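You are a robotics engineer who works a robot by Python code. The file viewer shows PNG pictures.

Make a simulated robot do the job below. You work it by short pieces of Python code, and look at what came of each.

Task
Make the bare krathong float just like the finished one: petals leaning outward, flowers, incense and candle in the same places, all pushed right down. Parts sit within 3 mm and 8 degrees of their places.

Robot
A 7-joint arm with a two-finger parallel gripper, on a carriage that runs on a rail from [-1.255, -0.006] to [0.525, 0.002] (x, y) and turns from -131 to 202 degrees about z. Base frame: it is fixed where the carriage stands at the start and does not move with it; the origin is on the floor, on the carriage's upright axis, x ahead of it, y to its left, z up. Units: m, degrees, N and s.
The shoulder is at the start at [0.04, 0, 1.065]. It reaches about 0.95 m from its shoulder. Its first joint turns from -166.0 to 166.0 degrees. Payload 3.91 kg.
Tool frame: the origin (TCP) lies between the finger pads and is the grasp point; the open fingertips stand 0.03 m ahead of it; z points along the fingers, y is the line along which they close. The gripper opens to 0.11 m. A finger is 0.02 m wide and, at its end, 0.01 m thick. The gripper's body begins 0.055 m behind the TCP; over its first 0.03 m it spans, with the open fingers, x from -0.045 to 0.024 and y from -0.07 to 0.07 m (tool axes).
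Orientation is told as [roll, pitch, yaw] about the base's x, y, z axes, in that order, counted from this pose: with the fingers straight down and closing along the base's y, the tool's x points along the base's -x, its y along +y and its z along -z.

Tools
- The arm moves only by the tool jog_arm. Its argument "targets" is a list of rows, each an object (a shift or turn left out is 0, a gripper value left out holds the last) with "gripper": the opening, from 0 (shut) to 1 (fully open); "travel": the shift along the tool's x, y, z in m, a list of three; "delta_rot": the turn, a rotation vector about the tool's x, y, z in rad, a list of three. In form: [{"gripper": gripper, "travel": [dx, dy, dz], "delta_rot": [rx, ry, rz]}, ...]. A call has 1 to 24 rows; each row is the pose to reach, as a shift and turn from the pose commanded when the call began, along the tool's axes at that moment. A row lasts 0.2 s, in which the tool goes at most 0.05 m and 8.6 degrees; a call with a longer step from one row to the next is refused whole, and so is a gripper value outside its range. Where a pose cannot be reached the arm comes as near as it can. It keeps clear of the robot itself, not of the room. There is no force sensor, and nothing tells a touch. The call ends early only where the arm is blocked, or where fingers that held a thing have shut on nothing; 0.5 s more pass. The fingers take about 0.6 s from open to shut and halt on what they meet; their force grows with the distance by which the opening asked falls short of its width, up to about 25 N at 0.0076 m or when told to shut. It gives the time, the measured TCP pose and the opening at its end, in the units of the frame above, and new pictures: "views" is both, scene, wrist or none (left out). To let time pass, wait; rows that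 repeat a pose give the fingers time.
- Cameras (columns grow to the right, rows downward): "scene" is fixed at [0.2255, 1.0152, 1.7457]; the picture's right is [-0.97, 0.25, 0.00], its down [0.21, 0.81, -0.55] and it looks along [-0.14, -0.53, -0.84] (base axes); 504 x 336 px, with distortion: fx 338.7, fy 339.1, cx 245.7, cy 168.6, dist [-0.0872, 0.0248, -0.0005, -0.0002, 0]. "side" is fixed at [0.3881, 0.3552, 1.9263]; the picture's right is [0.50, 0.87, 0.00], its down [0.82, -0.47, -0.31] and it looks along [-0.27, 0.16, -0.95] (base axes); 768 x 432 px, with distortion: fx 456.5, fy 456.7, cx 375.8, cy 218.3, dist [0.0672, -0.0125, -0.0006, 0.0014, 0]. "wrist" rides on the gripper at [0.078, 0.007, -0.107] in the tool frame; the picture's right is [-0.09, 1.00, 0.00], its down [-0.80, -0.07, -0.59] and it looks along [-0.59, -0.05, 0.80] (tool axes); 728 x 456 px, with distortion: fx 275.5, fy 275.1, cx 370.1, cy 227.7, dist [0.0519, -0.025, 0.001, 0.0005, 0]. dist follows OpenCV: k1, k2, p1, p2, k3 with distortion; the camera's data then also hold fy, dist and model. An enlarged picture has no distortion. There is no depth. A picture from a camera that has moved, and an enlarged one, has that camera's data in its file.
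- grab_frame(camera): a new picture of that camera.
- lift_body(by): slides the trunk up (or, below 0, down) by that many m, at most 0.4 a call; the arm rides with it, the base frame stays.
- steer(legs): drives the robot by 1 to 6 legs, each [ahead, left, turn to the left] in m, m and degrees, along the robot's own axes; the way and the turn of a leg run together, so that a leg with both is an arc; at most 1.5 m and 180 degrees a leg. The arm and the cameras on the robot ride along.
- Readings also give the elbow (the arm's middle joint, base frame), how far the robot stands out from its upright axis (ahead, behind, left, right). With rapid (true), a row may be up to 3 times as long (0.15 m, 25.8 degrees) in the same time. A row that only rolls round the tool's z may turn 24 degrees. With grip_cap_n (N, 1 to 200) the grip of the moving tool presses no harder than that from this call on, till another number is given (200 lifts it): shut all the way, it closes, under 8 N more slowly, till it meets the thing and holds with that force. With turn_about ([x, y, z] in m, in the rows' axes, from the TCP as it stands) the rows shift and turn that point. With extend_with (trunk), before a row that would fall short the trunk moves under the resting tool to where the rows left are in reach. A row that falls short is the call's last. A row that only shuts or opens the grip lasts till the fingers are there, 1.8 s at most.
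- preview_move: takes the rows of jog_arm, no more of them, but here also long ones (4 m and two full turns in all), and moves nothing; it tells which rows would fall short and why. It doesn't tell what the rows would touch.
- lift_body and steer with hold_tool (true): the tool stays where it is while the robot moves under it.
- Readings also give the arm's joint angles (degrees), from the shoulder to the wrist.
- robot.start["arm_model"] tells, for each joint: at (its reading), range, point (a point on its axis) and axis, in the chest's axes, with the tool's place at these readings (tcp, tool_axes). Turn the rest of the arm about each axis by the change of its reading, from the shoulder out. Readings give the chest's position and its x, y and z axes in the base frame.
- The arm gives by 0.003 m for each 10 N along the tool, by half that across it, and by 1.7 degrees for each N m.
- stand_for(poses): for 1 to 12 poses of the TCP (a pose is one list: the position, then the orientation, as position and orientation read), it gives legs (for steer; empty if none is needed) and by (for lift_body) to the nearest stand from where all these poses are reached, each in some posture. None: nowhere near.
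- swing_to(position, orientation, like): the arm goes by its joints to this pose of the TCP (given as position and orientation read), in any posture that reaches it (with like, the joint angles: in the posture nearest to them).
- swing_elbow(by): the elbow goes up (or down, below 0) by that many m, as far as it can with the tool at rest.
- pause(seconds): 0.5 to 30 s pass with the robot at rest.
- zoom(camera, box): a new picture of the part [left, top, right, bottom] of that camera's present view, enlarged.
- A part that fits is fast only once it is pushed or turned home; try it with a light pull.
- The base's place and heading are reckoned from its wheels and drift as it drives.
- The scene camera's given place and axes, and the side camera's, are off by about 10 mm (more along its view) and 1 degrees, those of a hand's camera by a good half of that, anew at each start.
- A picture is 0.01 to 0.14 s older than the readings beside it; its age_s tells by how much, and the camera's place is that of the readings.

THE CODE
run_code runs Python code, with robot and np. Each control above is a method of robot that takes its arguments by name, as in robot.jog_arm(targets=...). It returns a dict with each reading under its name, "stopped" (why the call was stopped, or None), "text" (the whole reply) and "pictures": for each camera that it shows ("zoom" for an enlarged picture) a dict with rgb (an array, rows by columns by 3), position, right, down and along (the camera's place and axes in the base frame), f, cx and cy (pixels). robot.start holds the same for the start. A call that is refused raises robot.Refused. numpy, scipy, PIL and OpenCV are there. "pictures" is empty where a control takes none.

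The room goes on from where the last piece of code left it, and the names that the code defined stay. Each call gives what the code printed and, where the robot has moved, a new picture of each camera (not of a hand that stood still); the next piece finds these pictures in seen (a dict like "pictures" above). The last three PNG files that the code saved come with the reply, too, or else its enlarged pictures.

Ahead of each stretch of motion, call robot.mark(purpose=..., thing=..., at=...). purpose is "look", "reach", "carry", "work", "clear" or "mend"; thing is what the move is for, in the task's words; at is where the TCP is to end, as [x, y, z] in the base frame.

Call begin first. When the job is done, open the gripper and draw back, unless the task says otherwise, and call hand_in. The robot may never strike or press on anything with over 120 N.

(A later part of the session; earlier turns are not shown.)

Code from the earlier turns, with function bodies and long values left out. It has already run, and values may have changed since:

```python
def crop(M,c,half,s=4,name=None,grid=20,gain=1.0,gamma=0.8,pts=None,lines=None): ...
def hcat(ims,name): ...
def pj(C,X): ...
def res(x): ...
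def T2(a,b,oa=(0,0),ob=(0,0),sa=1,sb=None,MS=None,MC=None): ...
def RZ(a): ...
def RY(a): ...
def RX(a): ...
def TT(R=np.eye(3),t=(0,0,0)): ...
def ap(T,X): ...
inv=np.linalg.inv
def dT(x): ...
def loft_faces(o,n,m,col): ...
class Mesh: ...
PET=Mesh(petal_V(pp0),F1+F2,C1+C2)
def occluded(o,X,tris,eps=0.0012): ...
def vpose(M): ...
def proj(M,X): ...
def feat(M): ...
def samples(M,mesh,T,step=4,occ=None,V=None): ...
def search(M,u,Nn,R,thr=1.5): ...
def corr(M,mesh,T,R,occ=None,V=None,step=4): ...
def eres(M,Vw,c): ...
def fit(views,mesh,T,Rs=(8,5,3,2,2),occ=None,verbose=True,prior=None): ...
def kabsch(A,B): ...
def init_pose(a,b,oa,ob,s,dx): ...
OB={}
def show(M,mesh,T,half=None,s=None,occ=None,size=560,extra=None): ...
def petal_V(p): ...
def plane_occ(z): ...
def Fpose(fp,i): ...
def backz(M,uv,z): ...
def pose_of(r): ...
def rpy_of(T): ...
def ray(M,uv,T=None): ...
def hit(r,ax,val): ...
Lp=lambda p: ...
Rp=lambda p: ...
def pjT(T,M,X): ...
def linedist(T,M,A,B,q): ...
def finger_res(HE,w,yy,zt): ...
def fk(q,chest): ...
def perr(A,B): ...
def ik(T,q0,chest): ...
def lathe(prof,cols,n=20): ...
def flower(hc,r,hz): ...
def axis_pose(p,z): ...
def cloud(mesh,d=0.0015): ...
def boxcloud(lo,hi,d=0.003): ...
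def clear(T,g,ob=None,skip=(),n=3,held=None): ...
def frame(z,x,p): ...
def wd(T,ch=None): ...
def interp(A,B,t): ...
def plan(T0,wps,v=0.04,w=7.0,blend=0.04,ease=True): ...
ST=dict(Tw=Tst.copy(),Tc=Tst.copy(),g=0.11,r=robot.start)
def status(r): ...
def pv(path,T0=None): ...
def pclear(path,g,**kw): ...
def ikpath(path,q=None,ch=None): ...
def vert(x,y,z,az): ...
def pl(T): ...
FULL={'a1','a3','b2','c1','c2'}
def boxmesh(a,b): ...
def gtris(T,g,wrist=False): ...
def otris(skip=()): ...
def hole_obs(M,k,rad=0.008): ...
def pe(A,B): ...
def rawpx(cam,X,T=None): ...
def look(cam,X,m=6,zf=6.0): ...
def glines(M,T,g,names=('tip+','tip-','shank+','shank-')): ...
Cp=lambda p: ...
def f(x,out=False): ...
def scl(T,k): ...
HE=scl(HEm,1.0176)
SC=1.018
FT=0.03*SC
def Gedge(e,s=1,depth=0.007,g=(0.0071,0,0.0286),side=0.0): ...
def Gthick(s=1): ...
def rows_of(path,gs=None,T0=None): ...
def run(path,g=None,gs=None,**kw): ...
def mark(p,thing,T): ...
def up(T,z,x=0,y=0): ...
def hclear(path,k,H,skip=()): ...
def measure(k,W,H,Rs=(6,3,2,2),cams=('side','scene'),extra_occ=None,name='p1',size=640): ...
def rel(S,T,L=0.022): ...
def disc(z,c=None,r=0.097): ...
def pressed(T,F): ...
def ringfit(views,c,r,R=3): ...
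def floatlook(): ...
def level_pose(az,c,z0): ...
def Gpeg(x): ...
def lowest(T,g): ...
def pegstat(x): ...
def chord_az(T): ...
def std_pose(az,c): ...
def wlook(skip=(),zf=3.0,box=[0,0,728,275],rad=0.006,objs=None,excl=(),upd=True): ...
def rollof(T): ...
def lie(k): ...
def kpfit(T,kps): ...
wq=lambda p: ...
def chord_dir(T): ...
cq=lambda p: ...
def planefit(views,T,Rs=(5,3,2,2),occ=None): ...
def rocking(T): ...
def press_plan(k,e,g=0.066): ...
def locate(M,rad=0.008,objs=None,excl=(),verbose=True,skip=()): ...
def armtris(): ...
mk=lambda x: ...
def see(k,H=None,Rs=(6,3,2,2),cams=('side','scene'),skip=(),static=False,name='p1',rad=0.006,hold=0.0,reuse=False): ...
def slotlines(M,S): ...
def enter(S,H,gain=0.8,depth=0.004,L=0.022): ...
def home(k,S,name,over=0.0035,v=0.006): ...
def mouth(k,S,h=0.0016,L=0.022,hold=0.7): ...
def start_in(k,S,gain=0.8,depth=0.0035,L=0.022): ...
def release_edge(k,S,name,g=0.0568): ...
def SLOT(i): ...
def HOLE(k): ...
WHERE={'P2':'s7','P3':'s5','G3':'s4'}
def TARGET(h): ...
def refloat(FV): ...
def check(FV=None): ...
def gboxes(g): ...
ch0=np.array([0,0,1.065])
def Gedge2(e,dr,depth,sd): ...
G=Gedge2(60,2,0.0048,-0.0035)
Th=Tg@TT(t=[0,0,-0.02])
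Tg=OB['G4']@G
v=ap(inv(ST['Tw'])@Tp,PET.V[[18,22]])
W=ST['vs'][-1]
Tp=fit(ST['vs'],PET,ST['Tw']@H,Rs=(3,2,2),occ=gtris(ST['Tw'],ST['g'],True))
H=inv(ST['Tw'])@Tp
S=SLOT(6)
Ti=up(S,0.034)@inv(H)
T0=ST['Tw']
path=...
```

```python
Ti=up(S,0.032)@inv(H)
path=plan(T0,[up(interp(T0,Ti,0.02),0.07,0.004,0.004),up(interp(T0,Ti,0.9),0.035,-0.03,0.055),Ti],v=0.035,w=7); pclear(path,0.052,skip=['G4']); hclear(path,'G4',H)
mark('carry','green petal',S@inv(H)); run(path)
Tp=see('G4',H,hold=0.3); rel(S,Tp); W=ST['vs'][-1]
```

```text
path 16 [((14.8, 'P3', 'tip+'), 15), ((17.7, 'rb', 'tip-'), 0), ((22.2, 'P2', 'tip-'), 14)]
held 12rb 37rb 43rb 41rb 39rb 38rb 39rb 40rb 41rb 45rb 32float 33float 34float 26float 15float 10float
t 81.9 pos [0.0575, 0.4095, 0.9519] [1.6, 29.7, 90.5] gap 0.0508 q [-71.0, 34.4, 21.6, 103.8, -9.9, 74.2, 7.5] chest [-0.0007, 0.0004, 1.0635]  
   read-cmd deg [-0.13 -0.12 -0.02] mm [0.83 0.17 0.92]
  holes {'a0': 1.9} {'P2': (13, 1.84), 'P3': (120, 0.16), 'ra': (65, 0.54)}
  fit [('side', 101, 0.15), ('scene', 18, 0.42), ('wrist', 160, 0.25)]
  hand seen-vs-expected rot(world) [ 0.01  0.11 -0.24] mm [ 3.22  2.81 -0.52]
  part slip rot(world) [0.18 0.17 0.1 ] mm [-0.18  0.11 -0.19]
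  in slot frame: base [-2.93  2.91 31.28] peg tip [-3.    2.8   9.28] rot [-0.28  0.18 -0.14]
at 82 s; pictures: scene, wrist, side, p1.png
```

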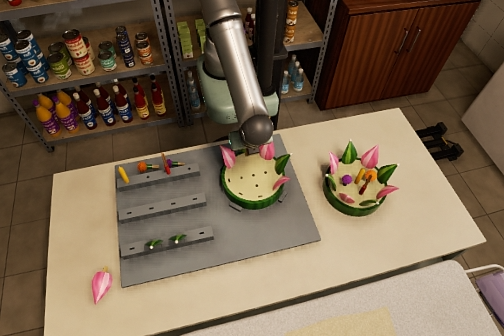

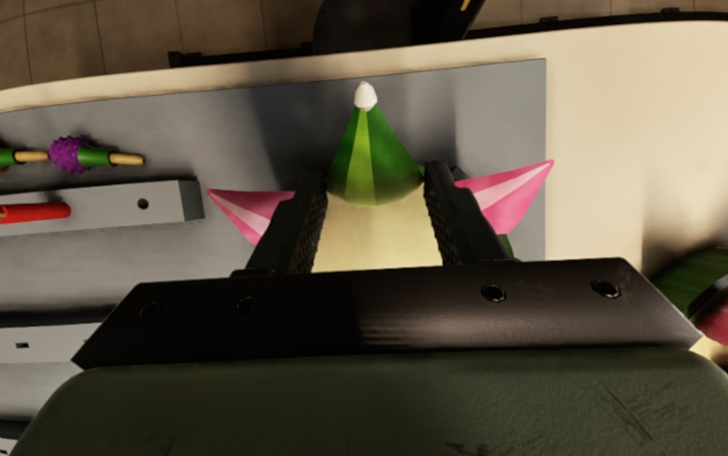

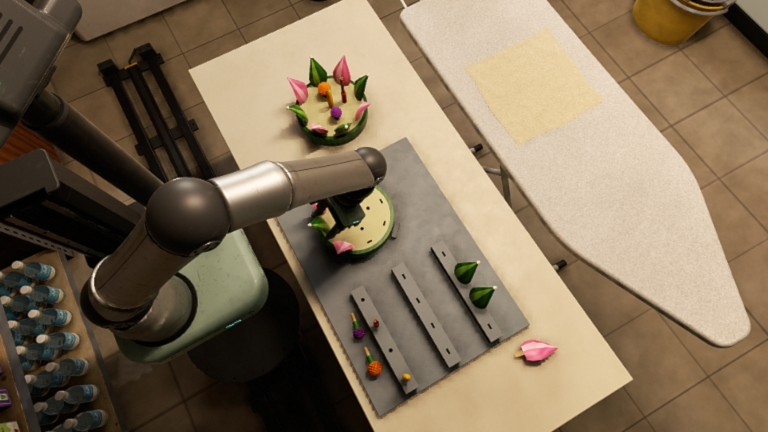

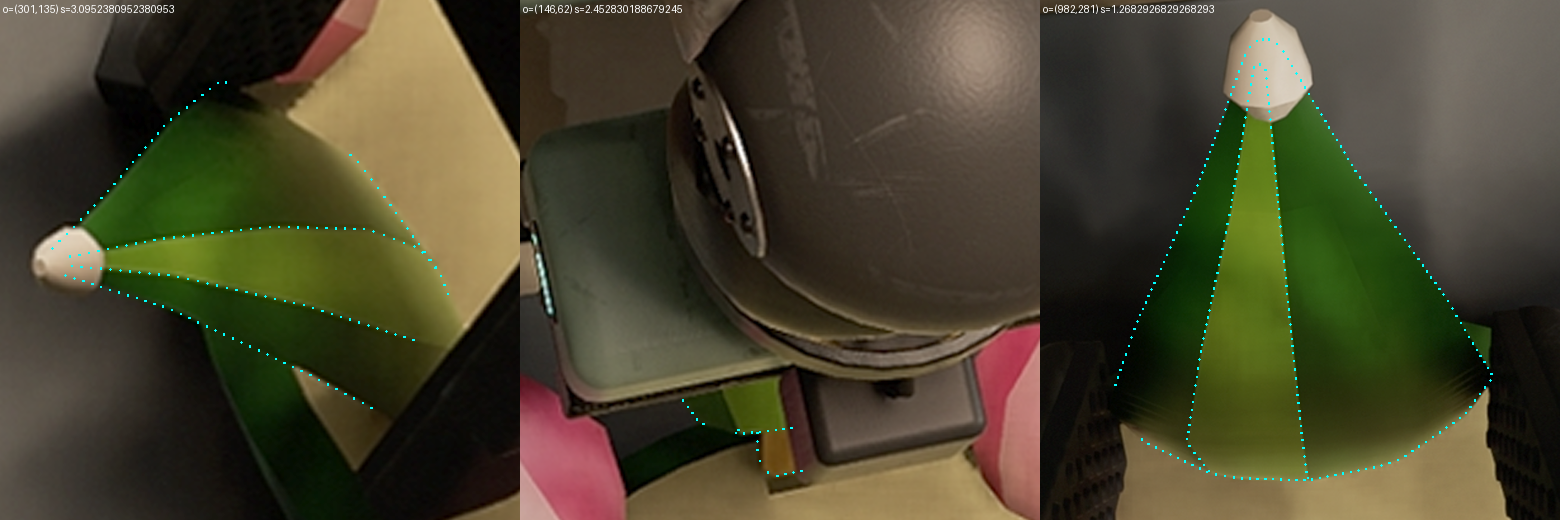

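```python
Tp=see('G4',H,hold=0.3,reuse=True); rel(S,Tp); FULL.add('s6')
e=mouth('G4',S,h=0.002,hold=0.5)
W=ST['vs'][-1]; Cc=ST['vs'][1]
hcat([crop(Cc,proj(Cc,S[:3,3]),35,8,lines=slotlines(Cc,S),gamma=0.6),show(W,PET,OB['P2']),show(W,PET,OB['P3'])],'p2');
```

```text
holes {'a0': 0.2} {'P2': (100, 0.24), 'P3': (122, 0.14), 'ra': (64, 0.1)}
  fit [('side', 104, 0.22), ('scene', 6, 0.65), ('wrist', 161, 0.27)]
  hand seen-vs-expected rot(world) [ 0.21  0.12 -0.29] mm [ 3.26  2.66 -0.49]
  part slip rot(world) [0.06 0.17 0.13] mm [-0.19  0.09  0.  ]
  in slot frame: base [-2.94  2.92 31.49] peg tip [-3.04  2.81  9.49] rot [-0.28  0.27 -0.16]
t 83.0 pos [0.0541, 0.407, 0.943] [1.3, 30.1, 90.3] gap 0.0508 q [-71.4, 35.0, 21.5, 104.4, -10.1, 73.4, 8.2] chest [-0.0006, 0.0003, 1.0635]  
   read-cmd deg [-0.26  0.01  0.16] mm [ 0.52  0.38 -0.6 ]
  holes {'a0': 0.2} {'P2': (116, 0.36), 'P3': (126, 0.18), 'ra': (60, 0.21)}
  fit [('side', 111, 0.17), ('scene', 6, 0.42), ('wrist', 161, 0.26)]
  hand seen-vs-expected rot(world) [-0.11 -0.06 -0.16] mm [ 0.33 -0.22 -0.19]
  part slip rot(world) [-0.09 -0.01  0.03] mm [-0.01  0.02  0.22]
  in slot frame: base [ 0.3   0.36 24.04] peg tip [0.38 0.38 2.04] rot [ 0.07 -0.2  -0.13]
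at 83 s; pictures: scene, wrist, side, p1.png, p2.png
```

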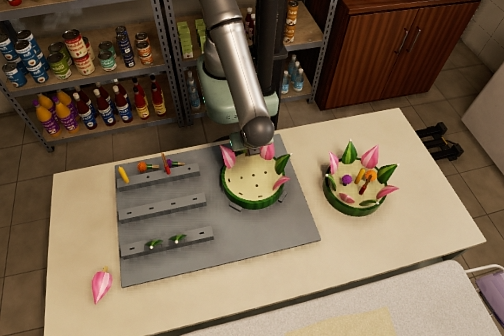

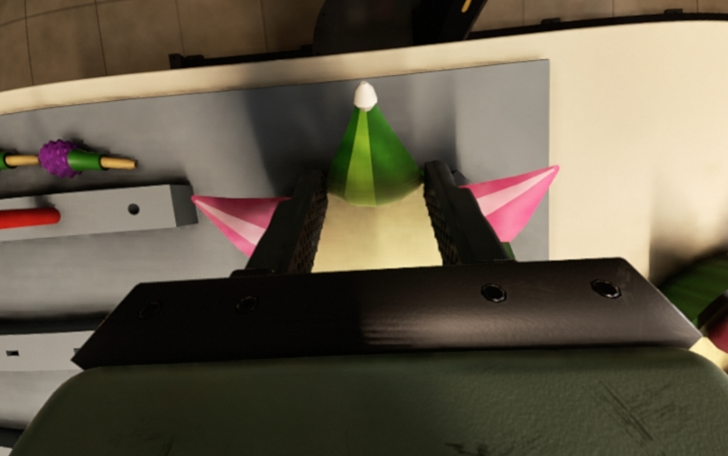

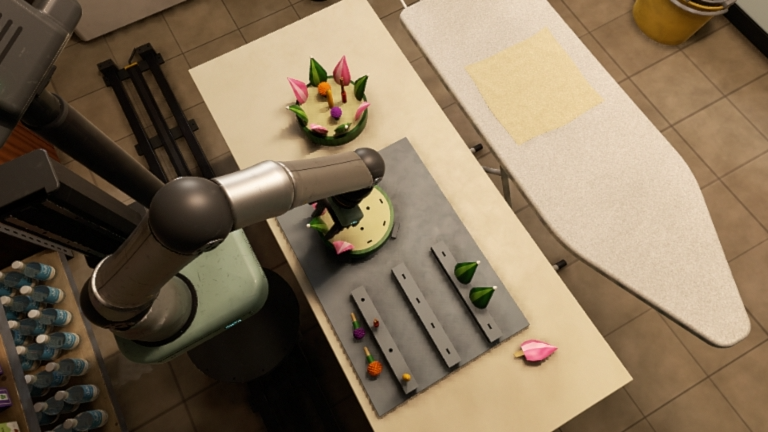

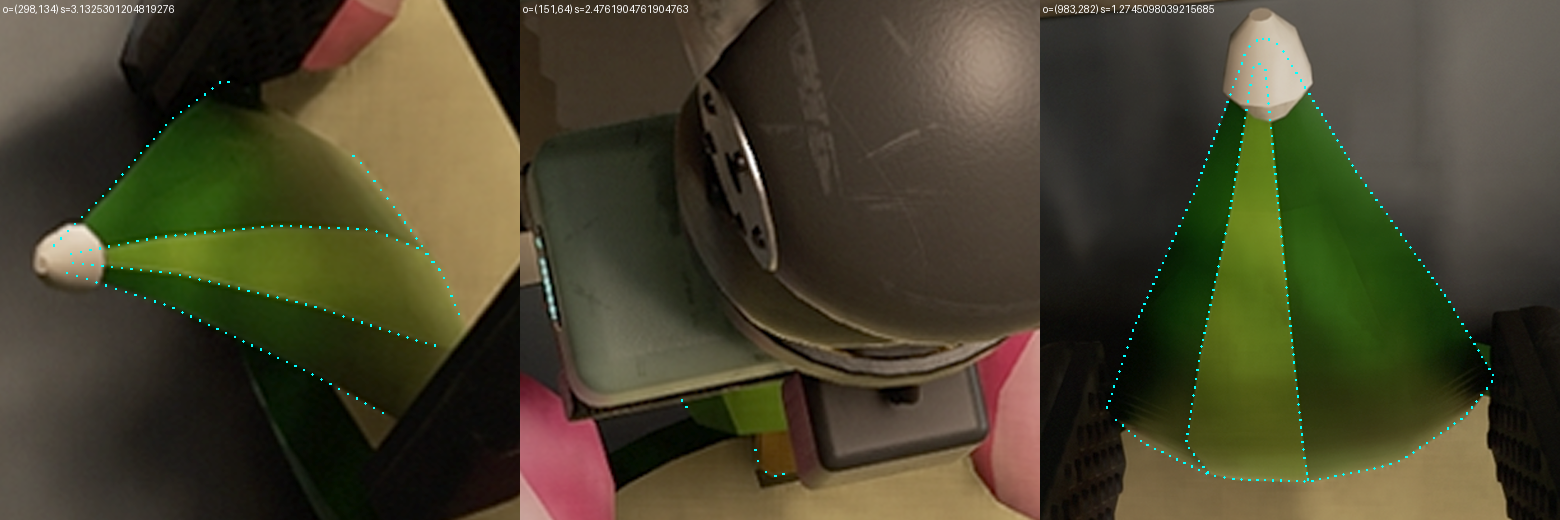

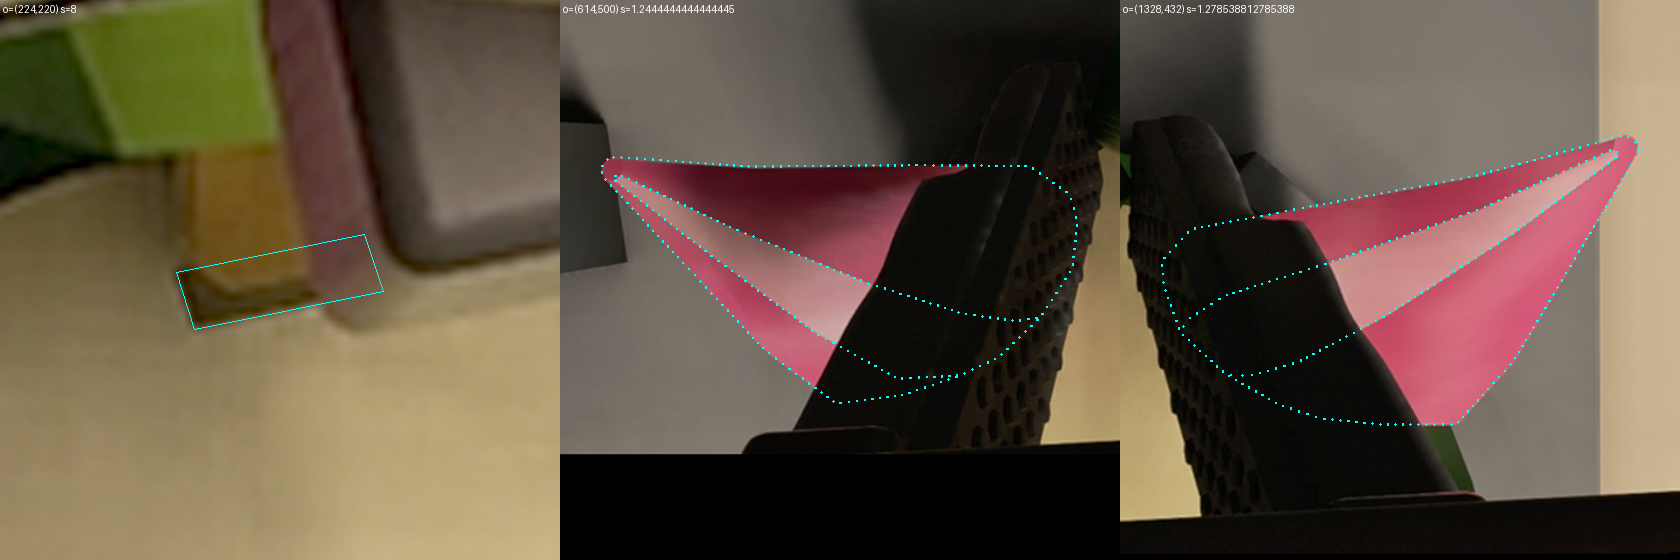

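```python
e=start_in('G4',S,gain=0.7,depth=0.004)
if e[2]<-0.0025: Tp=home('G4',S,'green petal',over=0.003,v=0.005)
```

```text
t 83.9 pos [0.0544, 0.4075, 0.9389] [1.3, 30.2, 90.3] gap 0.0508 q [-71.5, 35.6, 21.4, 104.5, -10.4, 72.7, 8.3] chest [-0.0007, 0.0005, 1.0635]  
   read-cmd deg [-0.26  0.11  0.16] mm [1.09 0.64 1.24]
  holes {'a0': 0.3} {'P2': (129, 0.4), 'P3': (139, 0.16), 'ra': (59, 0.12)}
  fit [('side', 110, 0.18), ('scene', 3, 0.14), ('wrist', 162, 0.21)]
  hand seen-vs-expected rot(world) [ 0.01  0.04 -0.01] mm [ 0.27 -0.11 -0.1 ]
  part slip rot(world) [ 0.11 -0.05  0.04] mm [ 0.05 -0.   -0.19]
  in slot frame: base [ 0.14  0.36 17.71] peg tip [ 0.17  0.39 -4.29] rot [ 0.08 -0.08 -0.1 ]
t 85.7 pos [0.0538, 0.4076, 0.9208] [1.3, 30.1, 90.3] gap 0.0508 q [-71.9, 37.5, 21.0, 104.8, -11.0, 70.7, 8.8] chest [-0.0007, 0.0004, 1.0634]  
   read-cmd deg [-0.24  0.06  0.25] mm [0.67 0.73 1.11]
  holes {'a0': 0.4} {'P2': (170, 0.41), 'P3': (185, 0.13), 'ra': (51, 0.17)}
  fit [('side', 108, 0.24), ('scene', 1, 1.04), ('wrist', 158, 0.22)]
  hand seen-vs-expected rot(world) [-0.07 -0.08 -0.08] mm [-0.4   0.46 -0.36]
  part slip rot(world) [ 0.6  -0.08 -0.03] mm [ 0.04  0.29 -0.03]
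  in slot frame: base [-0.65 -0.2  -0.38] peg tip [ -0.84  -0.14 -22.38] rot [ 0.18  0.5  -0.15]
at 86 s; pictures: scene, wrist, side, p1.png
```

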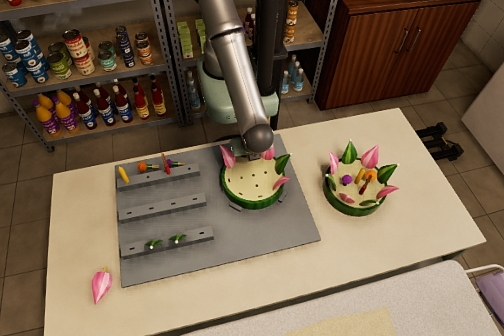

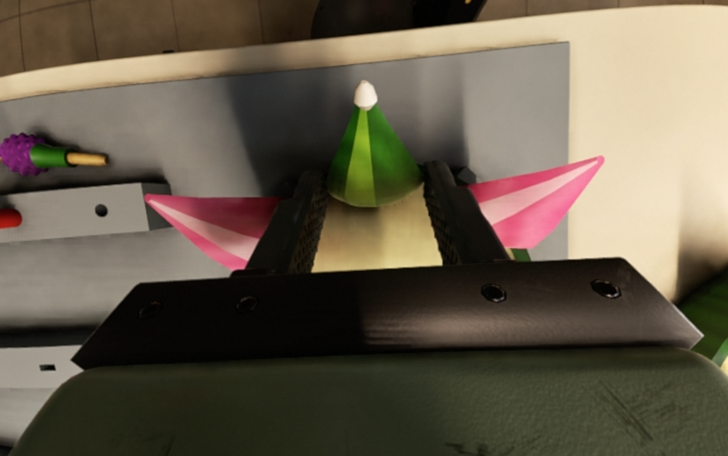

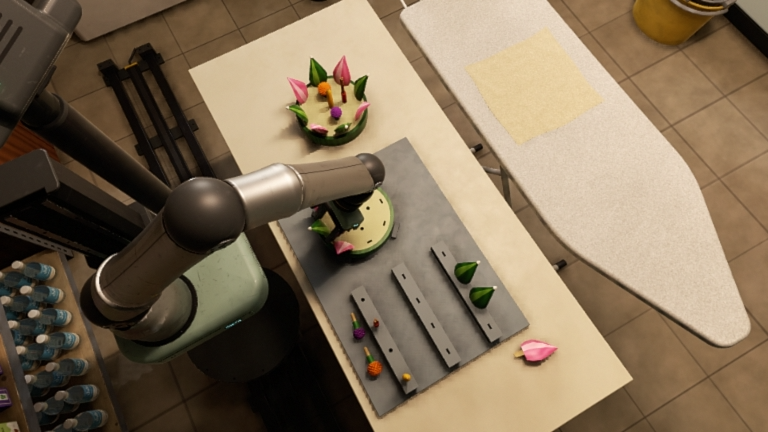

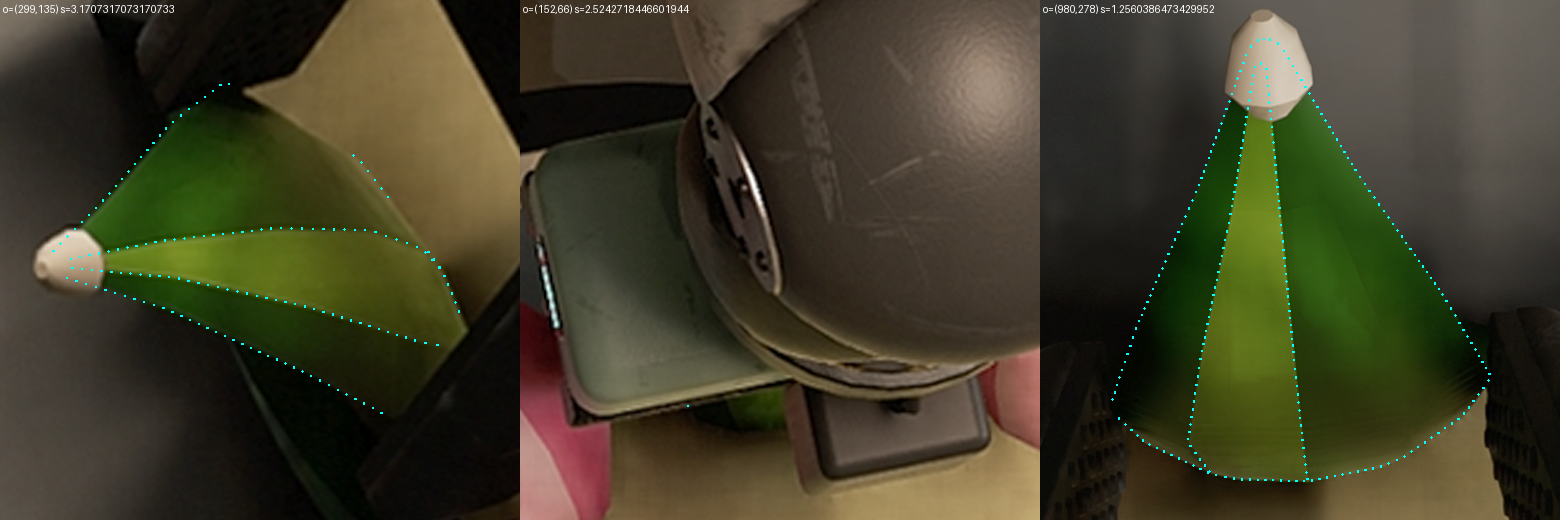

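```python
T0=ST['Tw']; Tb=up(T0,0.025,0.0,0.026); p=plan(T0,[up(T0,0.005,0.0002,0.009),Tb],v=0.011,blend=0.005)
mark('clear','green petal',Tb); run([T0]+p,g=0.0553); OB['G4']=S@TT(RY(1.5),[0,0,-0.0005]); WHERE['G4']='s6'
Tp=see('G4',Rs=(5,3,2),skip=['P3']); rel(S,Tp); FV=check()
def toB(T): return pose_of(ST['r'])@scl(inv(ST['Tw'])@T,1/SC)
def toW(T): return ST['Tw']@scl(inv(pose_of(ST['r']))@T,SC)
DR=np.array([0.52,0.0023,0])
for e_ in (28,31,34):
    arc,Lv,sg=press_plan('P1',e_); G=Gedge(e_,1,0.007,side=-0.002); Tg=Lv@G
    print(e_,toB(Tg)[:3,3],wd(toB(Tg),ch0+DR),wd(toB(up(arc[0],0.01)),ch0+DR),clear(SLOT(1)@G,0.06,skip=['P1']))
    sh=lambda T:toW(TT(t=-DR)@toB(T))
    Tm=vert(0.04,0.56,1.02,350); Th=sh(up(interp(Tg,vert(*Tg[:3,3],71),1.0),0.15,0,-0.02))
    pv([Tm,Th,sh(up(arc[0],0.01)),sh(Tg)]); ikpath([toB(T) for T in plan(ST['Tw'],[Tm,Th,sh(Tg)])])
```

```text
t 87.4 pos [0.053, 0.4327, 0.9454] [1.3, 30.1, 90.3] gap 0.0545 q [-72.4, 37.8, 21.4, 98.9, -10.6, 76.1, 8.4] chest [-0.0007, 0.0004, 1.0635]  
   read-cmd deg [-0.24  0.06  0.25] mm [0.3  0.27 1.18]
  holes {'a0': 1.6} {'P2': (40, 0.93), 'G3': (43, 0.12), 'ra': (61, 0.61), 'fl': (16, 0.47)}
  fit [('side', 110, 0.13), ('scene', 0, None), ('wrist', 153, 0.29)]
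  hand seen-vs-expected rot(world) [-0.52 -0.68  0.12] mm [-1.84 -0.3  -1.89]
  part moved rot(world) [-0.14 -0.75  0.  ] mm [-0.7   0.93 -2.47]
  in slot frame: base [-0.93 -0.7  -2.97] peg tip [ -1.45  -0.41 -24.97] rot [0.75 1.36 0.01]
  float turn, shift [ 0.23  0.07 -0.17] n 11 res 0.13
P2 s7 [115, 139]  in slot frame: base [0.05 0.28 0.07] peg tip [ -0.7    0.35 -21.92] rot [0.21 1.96 2.66]
P3 s5 [36, 10] hidden
G3 s4 [0, 130] hidden
P0 s3 [0, 94] hidden
G4 s6 [118, 0] hidden
28 [0.5253 0.6831 0.8536] 0.705 0.704 [(7.9, 'P3', 'wrist'), (14.6, 'float', 'tip-'), (19.3, 'G3', 'wrist')]
every row is in reach
ik [ -92.   67.    0.   49.    3.   71. -161.] err 0.0
31 [0.5257 0.6842 0.8535] 0.716 0.716 [(14.6, 'float', 'tip-'), (17.9, 'P3', 'wrist'), (25.0, 'G3', 'wrist')]
every row is in reach
ik [ -91.   70.    1.   43.    4.   77. -161.] err 0.0
34 [0.5261 0.6854 0.8533] 0.727 0.727 [(14.6, 'float', 'tip-'), (27.7, 'P3', 'wrist'), (28.2, 'P0', 'body')]
every row is in reach
ik [ -91.   73.    1.   36.    5.   83. -161.] err 0.0
at 87 s; pictures: scene, wrist, side, p1.png
```

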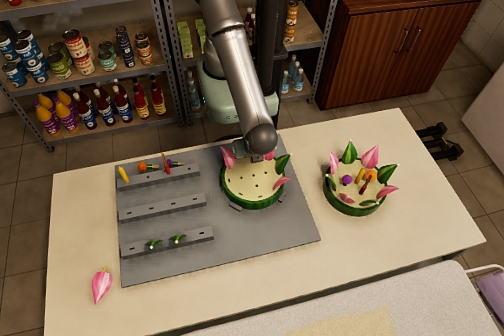

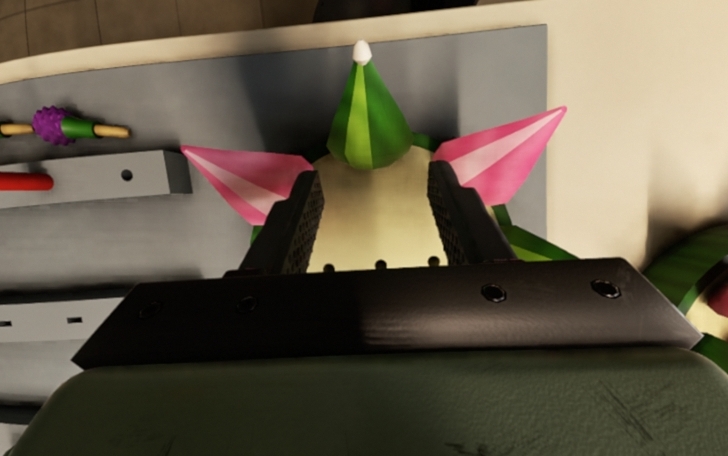

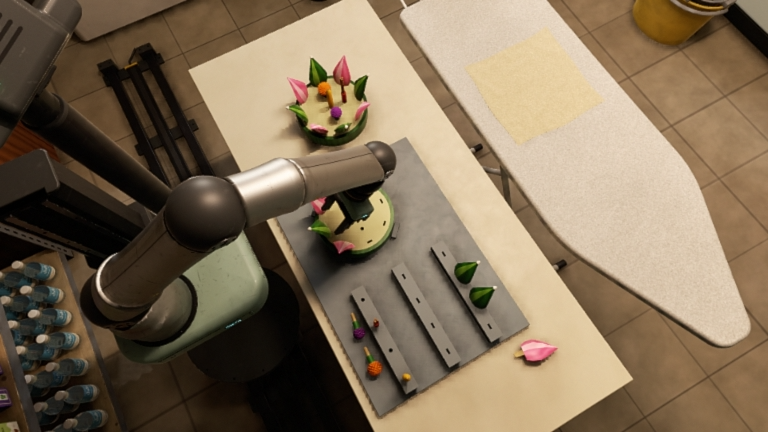

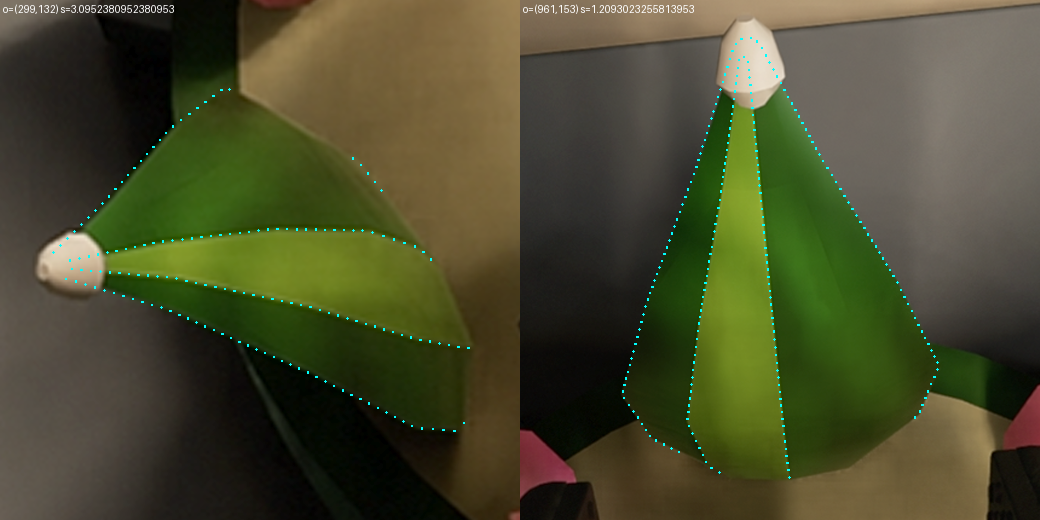

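```python
ST['Tw']=ST['Texp'].copy(); OB['G4']=SLOT(6)@TT(RY(1.5),[0,0,-0.0005])
DR=np.array([0.51,0.0023,0]); arc,Lv,sg=press_plan('P1',31); G=Gedge(31,1,0.007,side=-0.002)
Thw=up(interp(arc[0],vert(*arc[0][:3,3],71),0.7),0.135,0,-0.01); Th=toW(TT(t=-DR)@toB(Thw)); T0=ST['Tw']
Tm=vert(0.045,0.53,1.022,338)
path=plan(T0,[up(interp(T0,Tm,0.25),0.035,0,0),Tm,Th],v=0.04,w=8.3); print([clear(T,0.06,n=1)[0] for T in path]); pv(path)
```

```text
[(24.4, 'P3', 'tip+'), (42.9, 'P3', 'tip+'), (56.8, 'P3', 'tip+'), (72.7, 'G3', 'tip+'), (75.5, 'G3', 'tip+'), (78.1, 'G3', 'tip+'), (81.6, 'G3', 'tip+'), (85.7, 'G3', 'tip+'), (87.7, 'P0', 'tip-'), (167.4, 'table', 'tip-'), (168.6, 'table', 'tip-'), (168.5, 'table', 'tip-'), (167.6, 'table', 'tip-'), (166.5, 'table', 'tip-'), (165.4, 'table', 'tip-'), (164.3, 'table', 'tip-'), (163.3, 'table', 'tip-'), (162.3, 'table', 'tip-'), (161.4, 'table', 'tip-'), (160.4, 'table', 'tip-'), (159.6, 'table', 'tip-'), (159.2, 'table', 'tip-')]
every row is in reach
at 87 s; pictures: scene, wrist, side
```

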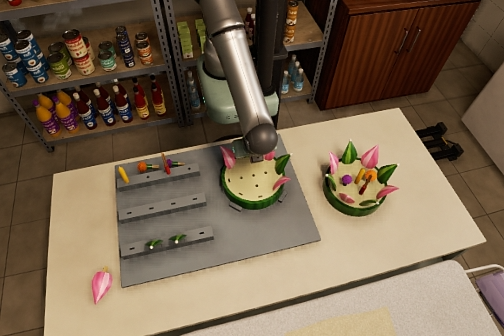

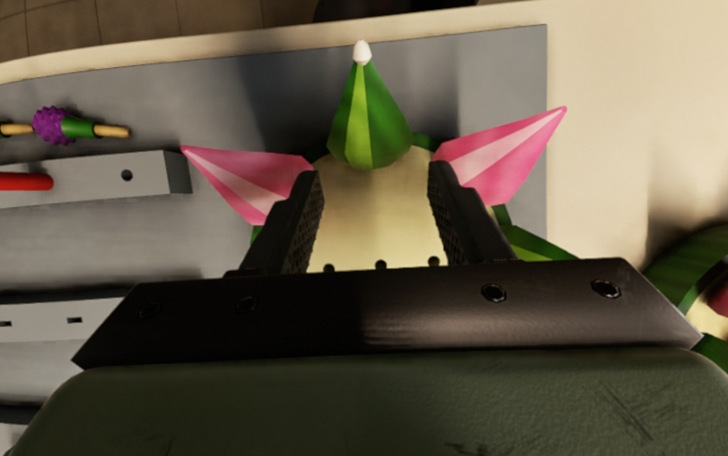

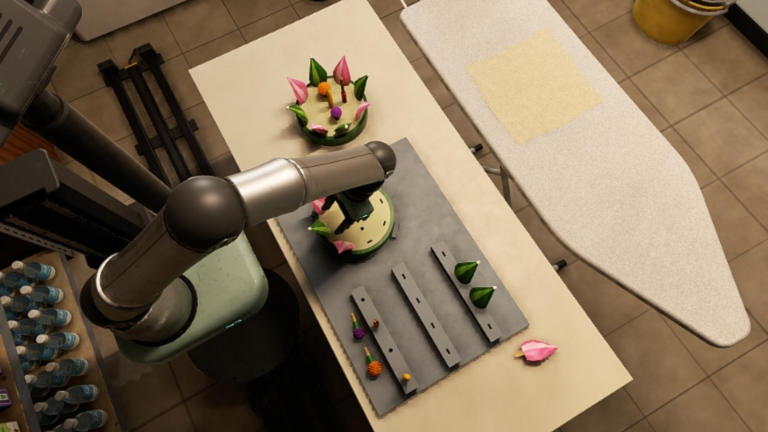

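```python
mark('reach','pink petal',arc[0]); run(path,gs=[None,None]+[0.066]*(len(path)-2))
def drive(d):
    r0=ST['r']; r=robot.steer(legs=[[float(d),0.0,0.0]]); print(r['text'])
    ST['Tw']=ST['Tw']@scl(inv(pose_of(r0))@pose_of(r),SC); ST['Tc']=pose_of(r); ST['r']=r
drive(0.51)
FV=check()
Tp=see('P1',static=True,Rs=(4,3,2),rad=0.014); lie('P1')
```

```text
t 92.2 pos [-0.0087, 0.6686, 1.007] [-0.1, -3.3, -108.0] gap 0.0643 q [-73.4, 60.8, 52.2, 52.4, -41.7, 85.1, -139.6] chest [-0.0007, 0.0002, 1.0635]  
   read-cmd deg [ 0.14 -0.1  -0.08] mm [ 1.68 -1.06  1.1 ]
clock: 95.0
position: [0.4984, 0.6726, 1.0073]
orientation: [-0.2, -3.3, -107.9]
finger_gap: 0.0643
joint angles: [-73.4, 60.8, 52.2, 52.4, -41.7, 85.0, -139.5]
elbow: [0.6156, 0.3421, 1.2302]
trunk travel left (down, up): [-0.51, 0.08]
robot x, y, heading: [0.509, 0.0, 0.4]
stands out: [0.227, 1.974, 0.775, 0.209]
chest position: [0.5093, 0.002, 1.0653]
chest axes: [[1.0, 0.0032, -0.0007], [-0.0032, 1.0, 0.0], [0.0007, 0.0, 1.0]]
  float turn, shift [ 0.25  0.07 -0.18] n 14 res 0.1
P2 s7 [111, 152]  in slot frame: base [0.14 0.22 0.11] peg tip [ -0.55   0.27 -21.88] rot [0.17 1.82 2.67]
P3 s5 [172, 162]  in slot frame: base [ 0.39 -0.3   0.05] peg tip [ -0.62  -0.16 -21.93] rot [ 0.34  2.64 -0.98]
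G3 s4 [161, 130]  in slot frame: base [-0.26  0.09 -0.68] peg tip [ -0.53   0.08 -22.68] rot [-0.01  0.71  0.27]
P0 s3 [185, 94]  in slot frame: base [ 0.21  0.29 -0.34] peg tip [ -0.62   0.26 -22.33] rot [-0.07  2.16  0.05]
G4 s6 [130, 145]  in slot frame: base [-0.2   0.1  -0.16] peg tip [ -0.55   0.17 -22.15] rot [ 0.17  0.92 -0.02]
  holes {'b2': 1.3, 'b3': 1.0} {'P1': (23, 0.82), 'G1': (65, 0.41), 'G2': (15, 0.57), 'rb': (28, 0.77), 'rc': (44, 0.41)}
  fit [('side', 179, 0.12), ('scene', 255, 0.12), ('wrist', 175, 0.15)]
  hand seen-vs-expected rot(world) [0.2  0.25 0.34] mm [-3.88 -0.81 -2.06]
  part moved rot(world) [-0.16  0.04 -0.05] mm [-0.05 -0.1   0.14]
P1 roll -27.8 az 70.5 centre [0.5295 0.69   0.8324] edges z [0.8201 0.8446] tip 0.8199 peg 0.8203
at 95 s; pictures: scene, wrist, side, p1.png
```

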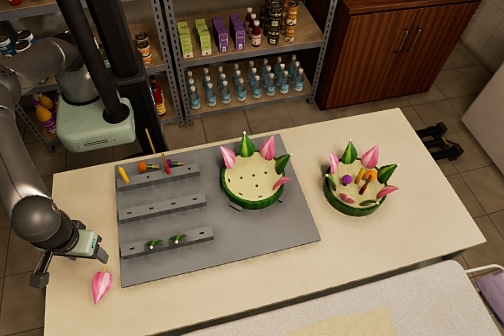

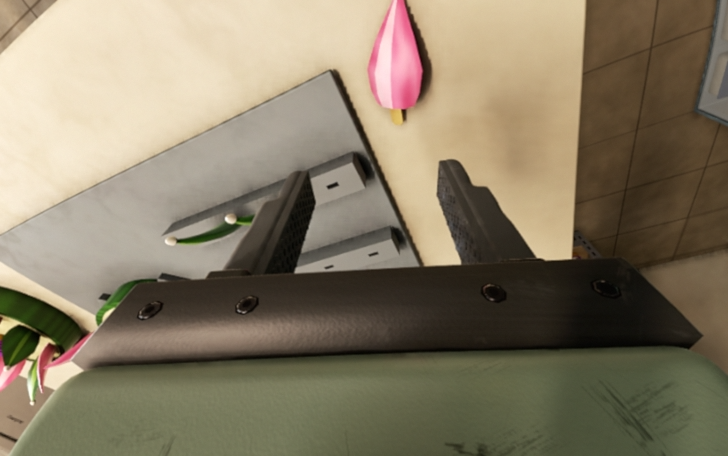

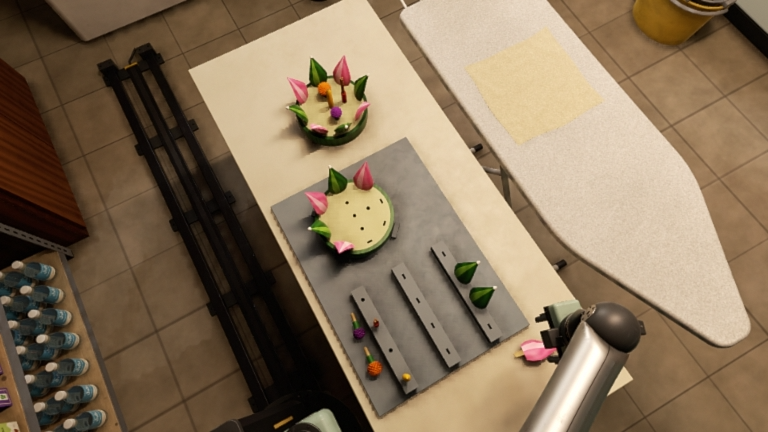

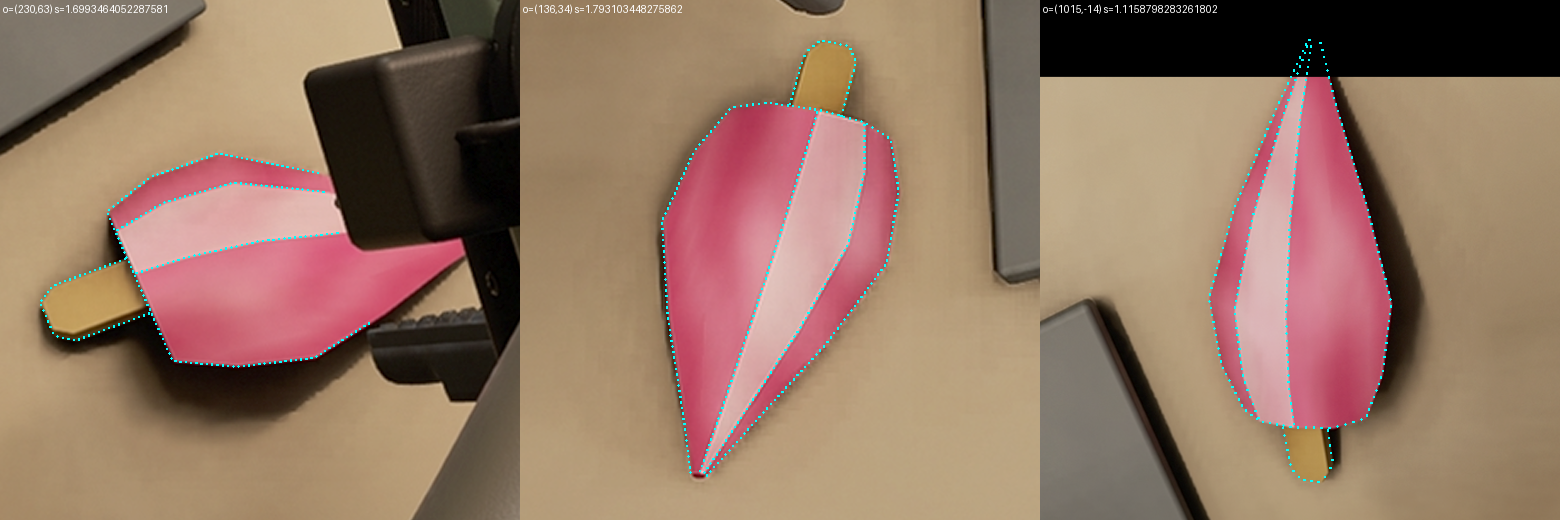

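```python
arc,Lv,sg=press_plan('P1',31); run(plan(ST['Tw'],[up(arc[0],0.010)],v=0.035))
Tp=see('P1',static=True,Rs=(4,3,2)); lie('P1')
arc,Lv,sg=press_plan('P1',31,g=ST['g']); Lv=up(Lv,-0.0004)
if np.linalg.norm(ST['Tw'][:3,3]-ST['Texp'][:3,3])<0.004:
    mark('work','pink petal',arc[-1]); run([up(arc[0],0.003)]+arc[:-1]+[up(arc[-1],0.0003)])
    Lv=TT(t=-sg*0.001*Lv[:3,1])@Lv
    Tg=up(Lv,0.0003)@G; mid=up(Tg,ST['Tw'][2,3]-Tg[2,3]-0.0005)
    mark('reach','pink petal',Tg); run(plan(ST['Tw'],[interp(ST['Tw'],mid,0.9),Tg],v=0.007,blend=0.003))
    OB['P1']=Lv; Tp=see('P1',Rs=(8,5,3,2,2),static=True); lie('P1'); print('vertices in tool',ap(inv(ST['Tw'])@Tp,PET.V[[18,22]])*1000)
```

```text
t 96.3 pos [0.5036, 0.6835, 0.8854] [0.2, -10.7, -108.3] gap 0.0643 q [-77.4, 74.5, 48.6, 41.5, -41.6, 86.0, -144.3] chest [0.5086, 0.0012, 1.0647]  
   read-cmd deg [ 0.03  0.24 -0.22] mm [-1.56 -1.08 -0.12]
  holes {} {'P1': (281, 0.13), 'rc': (13, 0.1)}
  fit [('side', 116, 0.13), ('scene', 126, 0.1), ('wrist', 282, 0.13)]
  hand seen-vs-expected rot(world) [ 0.03 -0.32  0.31] mm [-1.4  -0.37  1.68]
  part moved rot(world) [ 0.16 -0.06  0.06] mm [ 0.04  0.04 -0.04]
P1 roll -27.8 az 70.6 centre [0.5295 0.69   0.8324] edges z [0.8201 0.8447] tip 0.8201 peg 0.8202
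t 98.3 pos [0.5147, 0.6804, 0.8666] [0.2, -10.7, -108.9] gap 0.0643 q [-75.9, 75.2, 48.1, 43.7, -41.8, 83.6, -144.1] chest [0.5086, 0.0012, 1.0647]  
   read-cmd deg [-0.19  0.2   0.19] mm [-0.79 -0.98  0.87]
t 99.7 pos [0.5273, 0.6865, 0.8538] [0.1, -10.8, -108.9] gap 0.0643 q [-76.1, 77.2, 47.5, 40.5, -42.1, 84.0, -146.3] chest [0.5085, 0.0013, 1.0647]  
   read-cmd deg [-0.09  0.1   0.19] mm [-1.5  -0.36 -0.85]
  holes {} {'P1': (275, 0.21)}
  fit [('side', 140, 0.21), ('scene', 98, 0.14), ('wrist', 275, 0.21)]
  hand seen-vs-expected rot(world) [-0.41  0.04 -0.27] mm [ 0.68  0.21 -0.91]
  part moved rot(world) [0.01 0.39 0.23] mm [-0.14  0.07  0.19]
P1 roll 0.3 az 71.1 centre [0.534  0.6883 0.8327] edges z [0.8329 0.8326] tip 0.82 peg 0.8201
vertices in tool [[  1.3586 -27.1553  22.7052]
 [  1.8944  25.4705  23.0408]]
at 100 s; pictures: scene, wrist, side, p1.png
```

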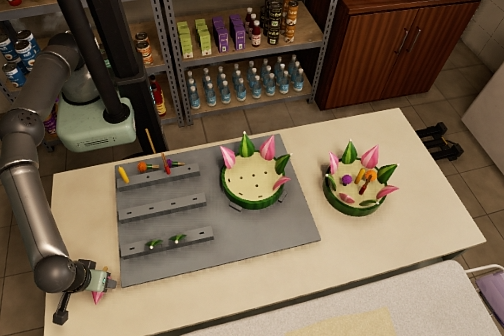

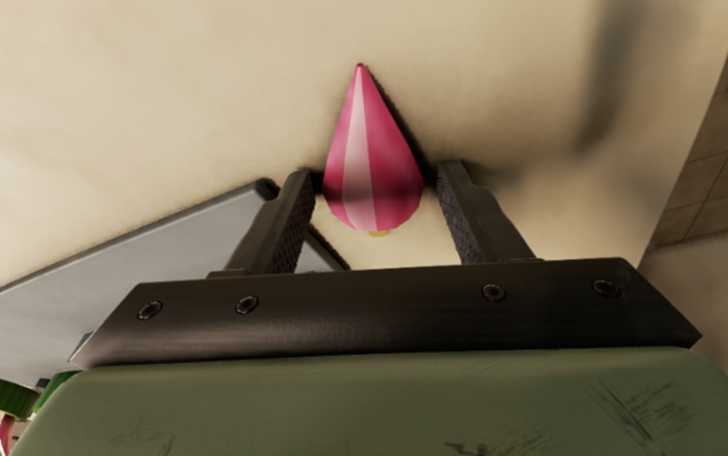

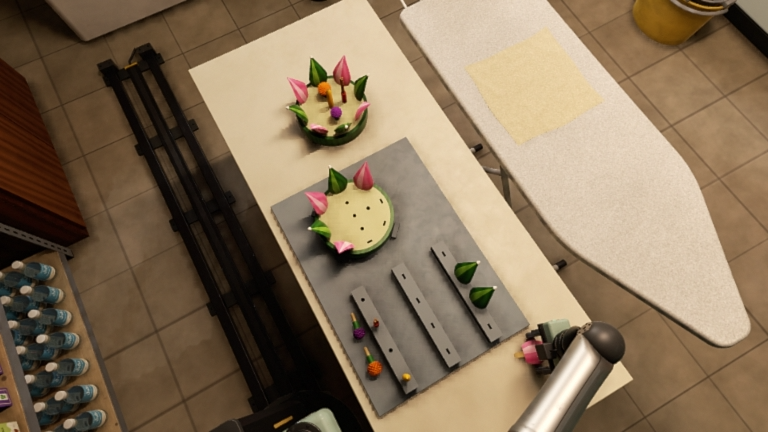

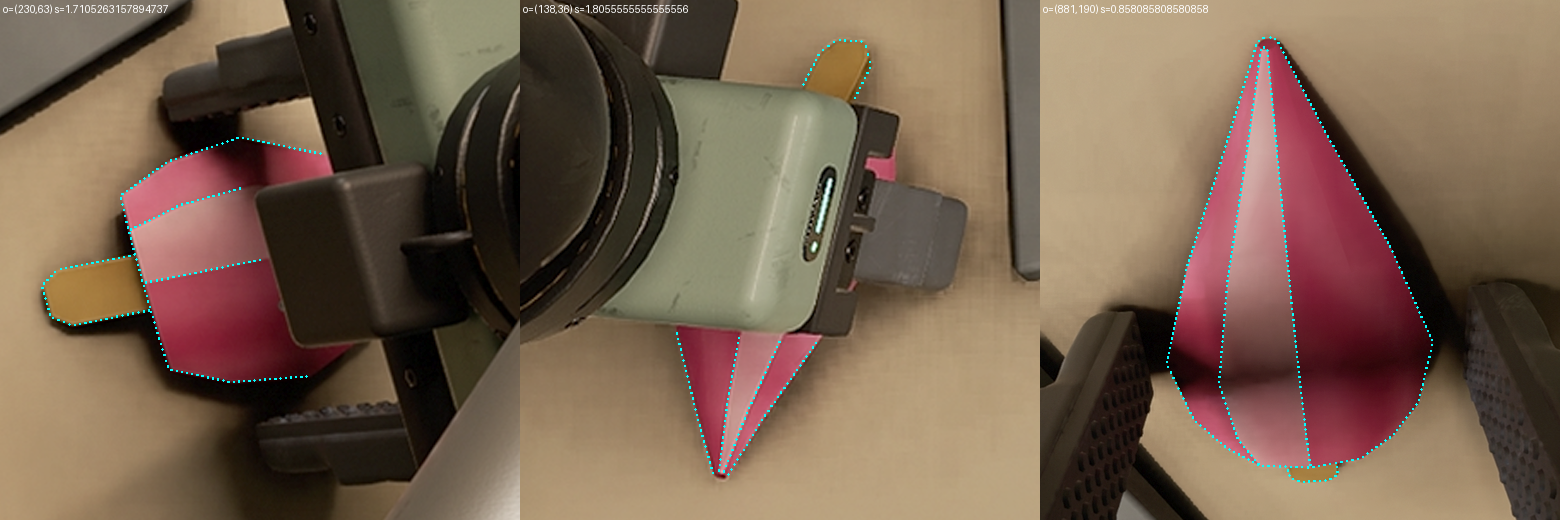

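```python
T1=ST['Tw']@TT(t=[0,-0.0008,0]); run([T1,T1],gs=[0.061,0.04])
Tp=see('P1',Rs=(4,2,2),static=True); H=inv(ST['Tw'])@Tp; print('vertices in tool',ap(H,PET.V[[18,22]])*1000)
S=SLOT(1); Ti=up(S,0.034)@inv(H); T0=ST['Tw']; DR=np.array([-0.25,-0.001,0])
sh=lambda T:toW(TT(t=-DR)@toB(T)); fw=lambda T:toW(TT(t=DR)@toB(T))
Tu=interp(T0,Ti,0.4); Tu[:3,3]=[0.50,0.63,1.035]
p1=plan(T0,[up(T0,0.05,0,-0.005),Tu],v=0.035,w=7); pclear(p1,0.052,skip=['P1']); hclear(p1,'P1',H)
pd=plan(Tu,[fw(Tu)]); pclear(pd,0.052,skip=['P1']); hclear(pd,'P1',H)
p2=plan(fw(Tu),[up(Ti,0.03,0.01,0.01),Ti],v=0.03,w=7); pclear(p2,0.052,skip=['P1']); hclear(p2,'P1',H)
pv(p1+[sh(T) for T in p2]+[sh(S@inv(H))]); ikpath([toB(T) for T in p1+[sh(T) for T in p2]])
```

```text
t 100.8 pos [0.5278, 0.6864, 0.8546] [-0.1, -10.8, -108.9] gap 0.0505 q [-75.9, 77.1, 47.6, 40.7, -41.9, 83.9, -146.3] chest [0.5085, 0.0013, 1.0647]  
   read-cmd deg [0.11 0.1  0.19] mm [-0.26 -0.71 -0.05]
  holes {} {'P1': (265, 0.19)}
  fit [('side', 134, 0.23), ('scene', 97, 0.17), ('wrist', 267, 0.18)]
  hand seen-vs-expected rot(world) [-0.01  0.49  0.07] mm [ 0.19 -0.32  0.42]
  part moved rot(world) [0.23 0.94 0.13] mm [ 0.06 -0.13  0.11]
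vertices in tool [[  1.5579 -26.3695  22.796 ]
 [  2.2384  26.2499  23.5774]]
path 7 [((20.7, 'table', 'tip+'), 0), ((54.3, 'table', 'tip-'), 1), ((85.5, 'table', 'tip-'), 2)]
held 32tray 48rc - - - - -
path 8 [((180.5, 'table', 'tip-'), 0), ((180.7, 'table', 'tip-'), 1), ((180.9, 'table', 'tip-'), 2)]
held - - - - - - - -
path 9 [((45.4, 'P0', 'body'), 8), ((52.5, 'P0', 'body'), 7), ((68.8, 'P2', 'body'), 6)]
held - - - - - - 41float 22float 12float
every row is in reach
ik [-130.   42.   -1.  104.  -75.   62.  -39.] err 0.0
at 101 s; pictures: scene, wrist, side, p1.png
```

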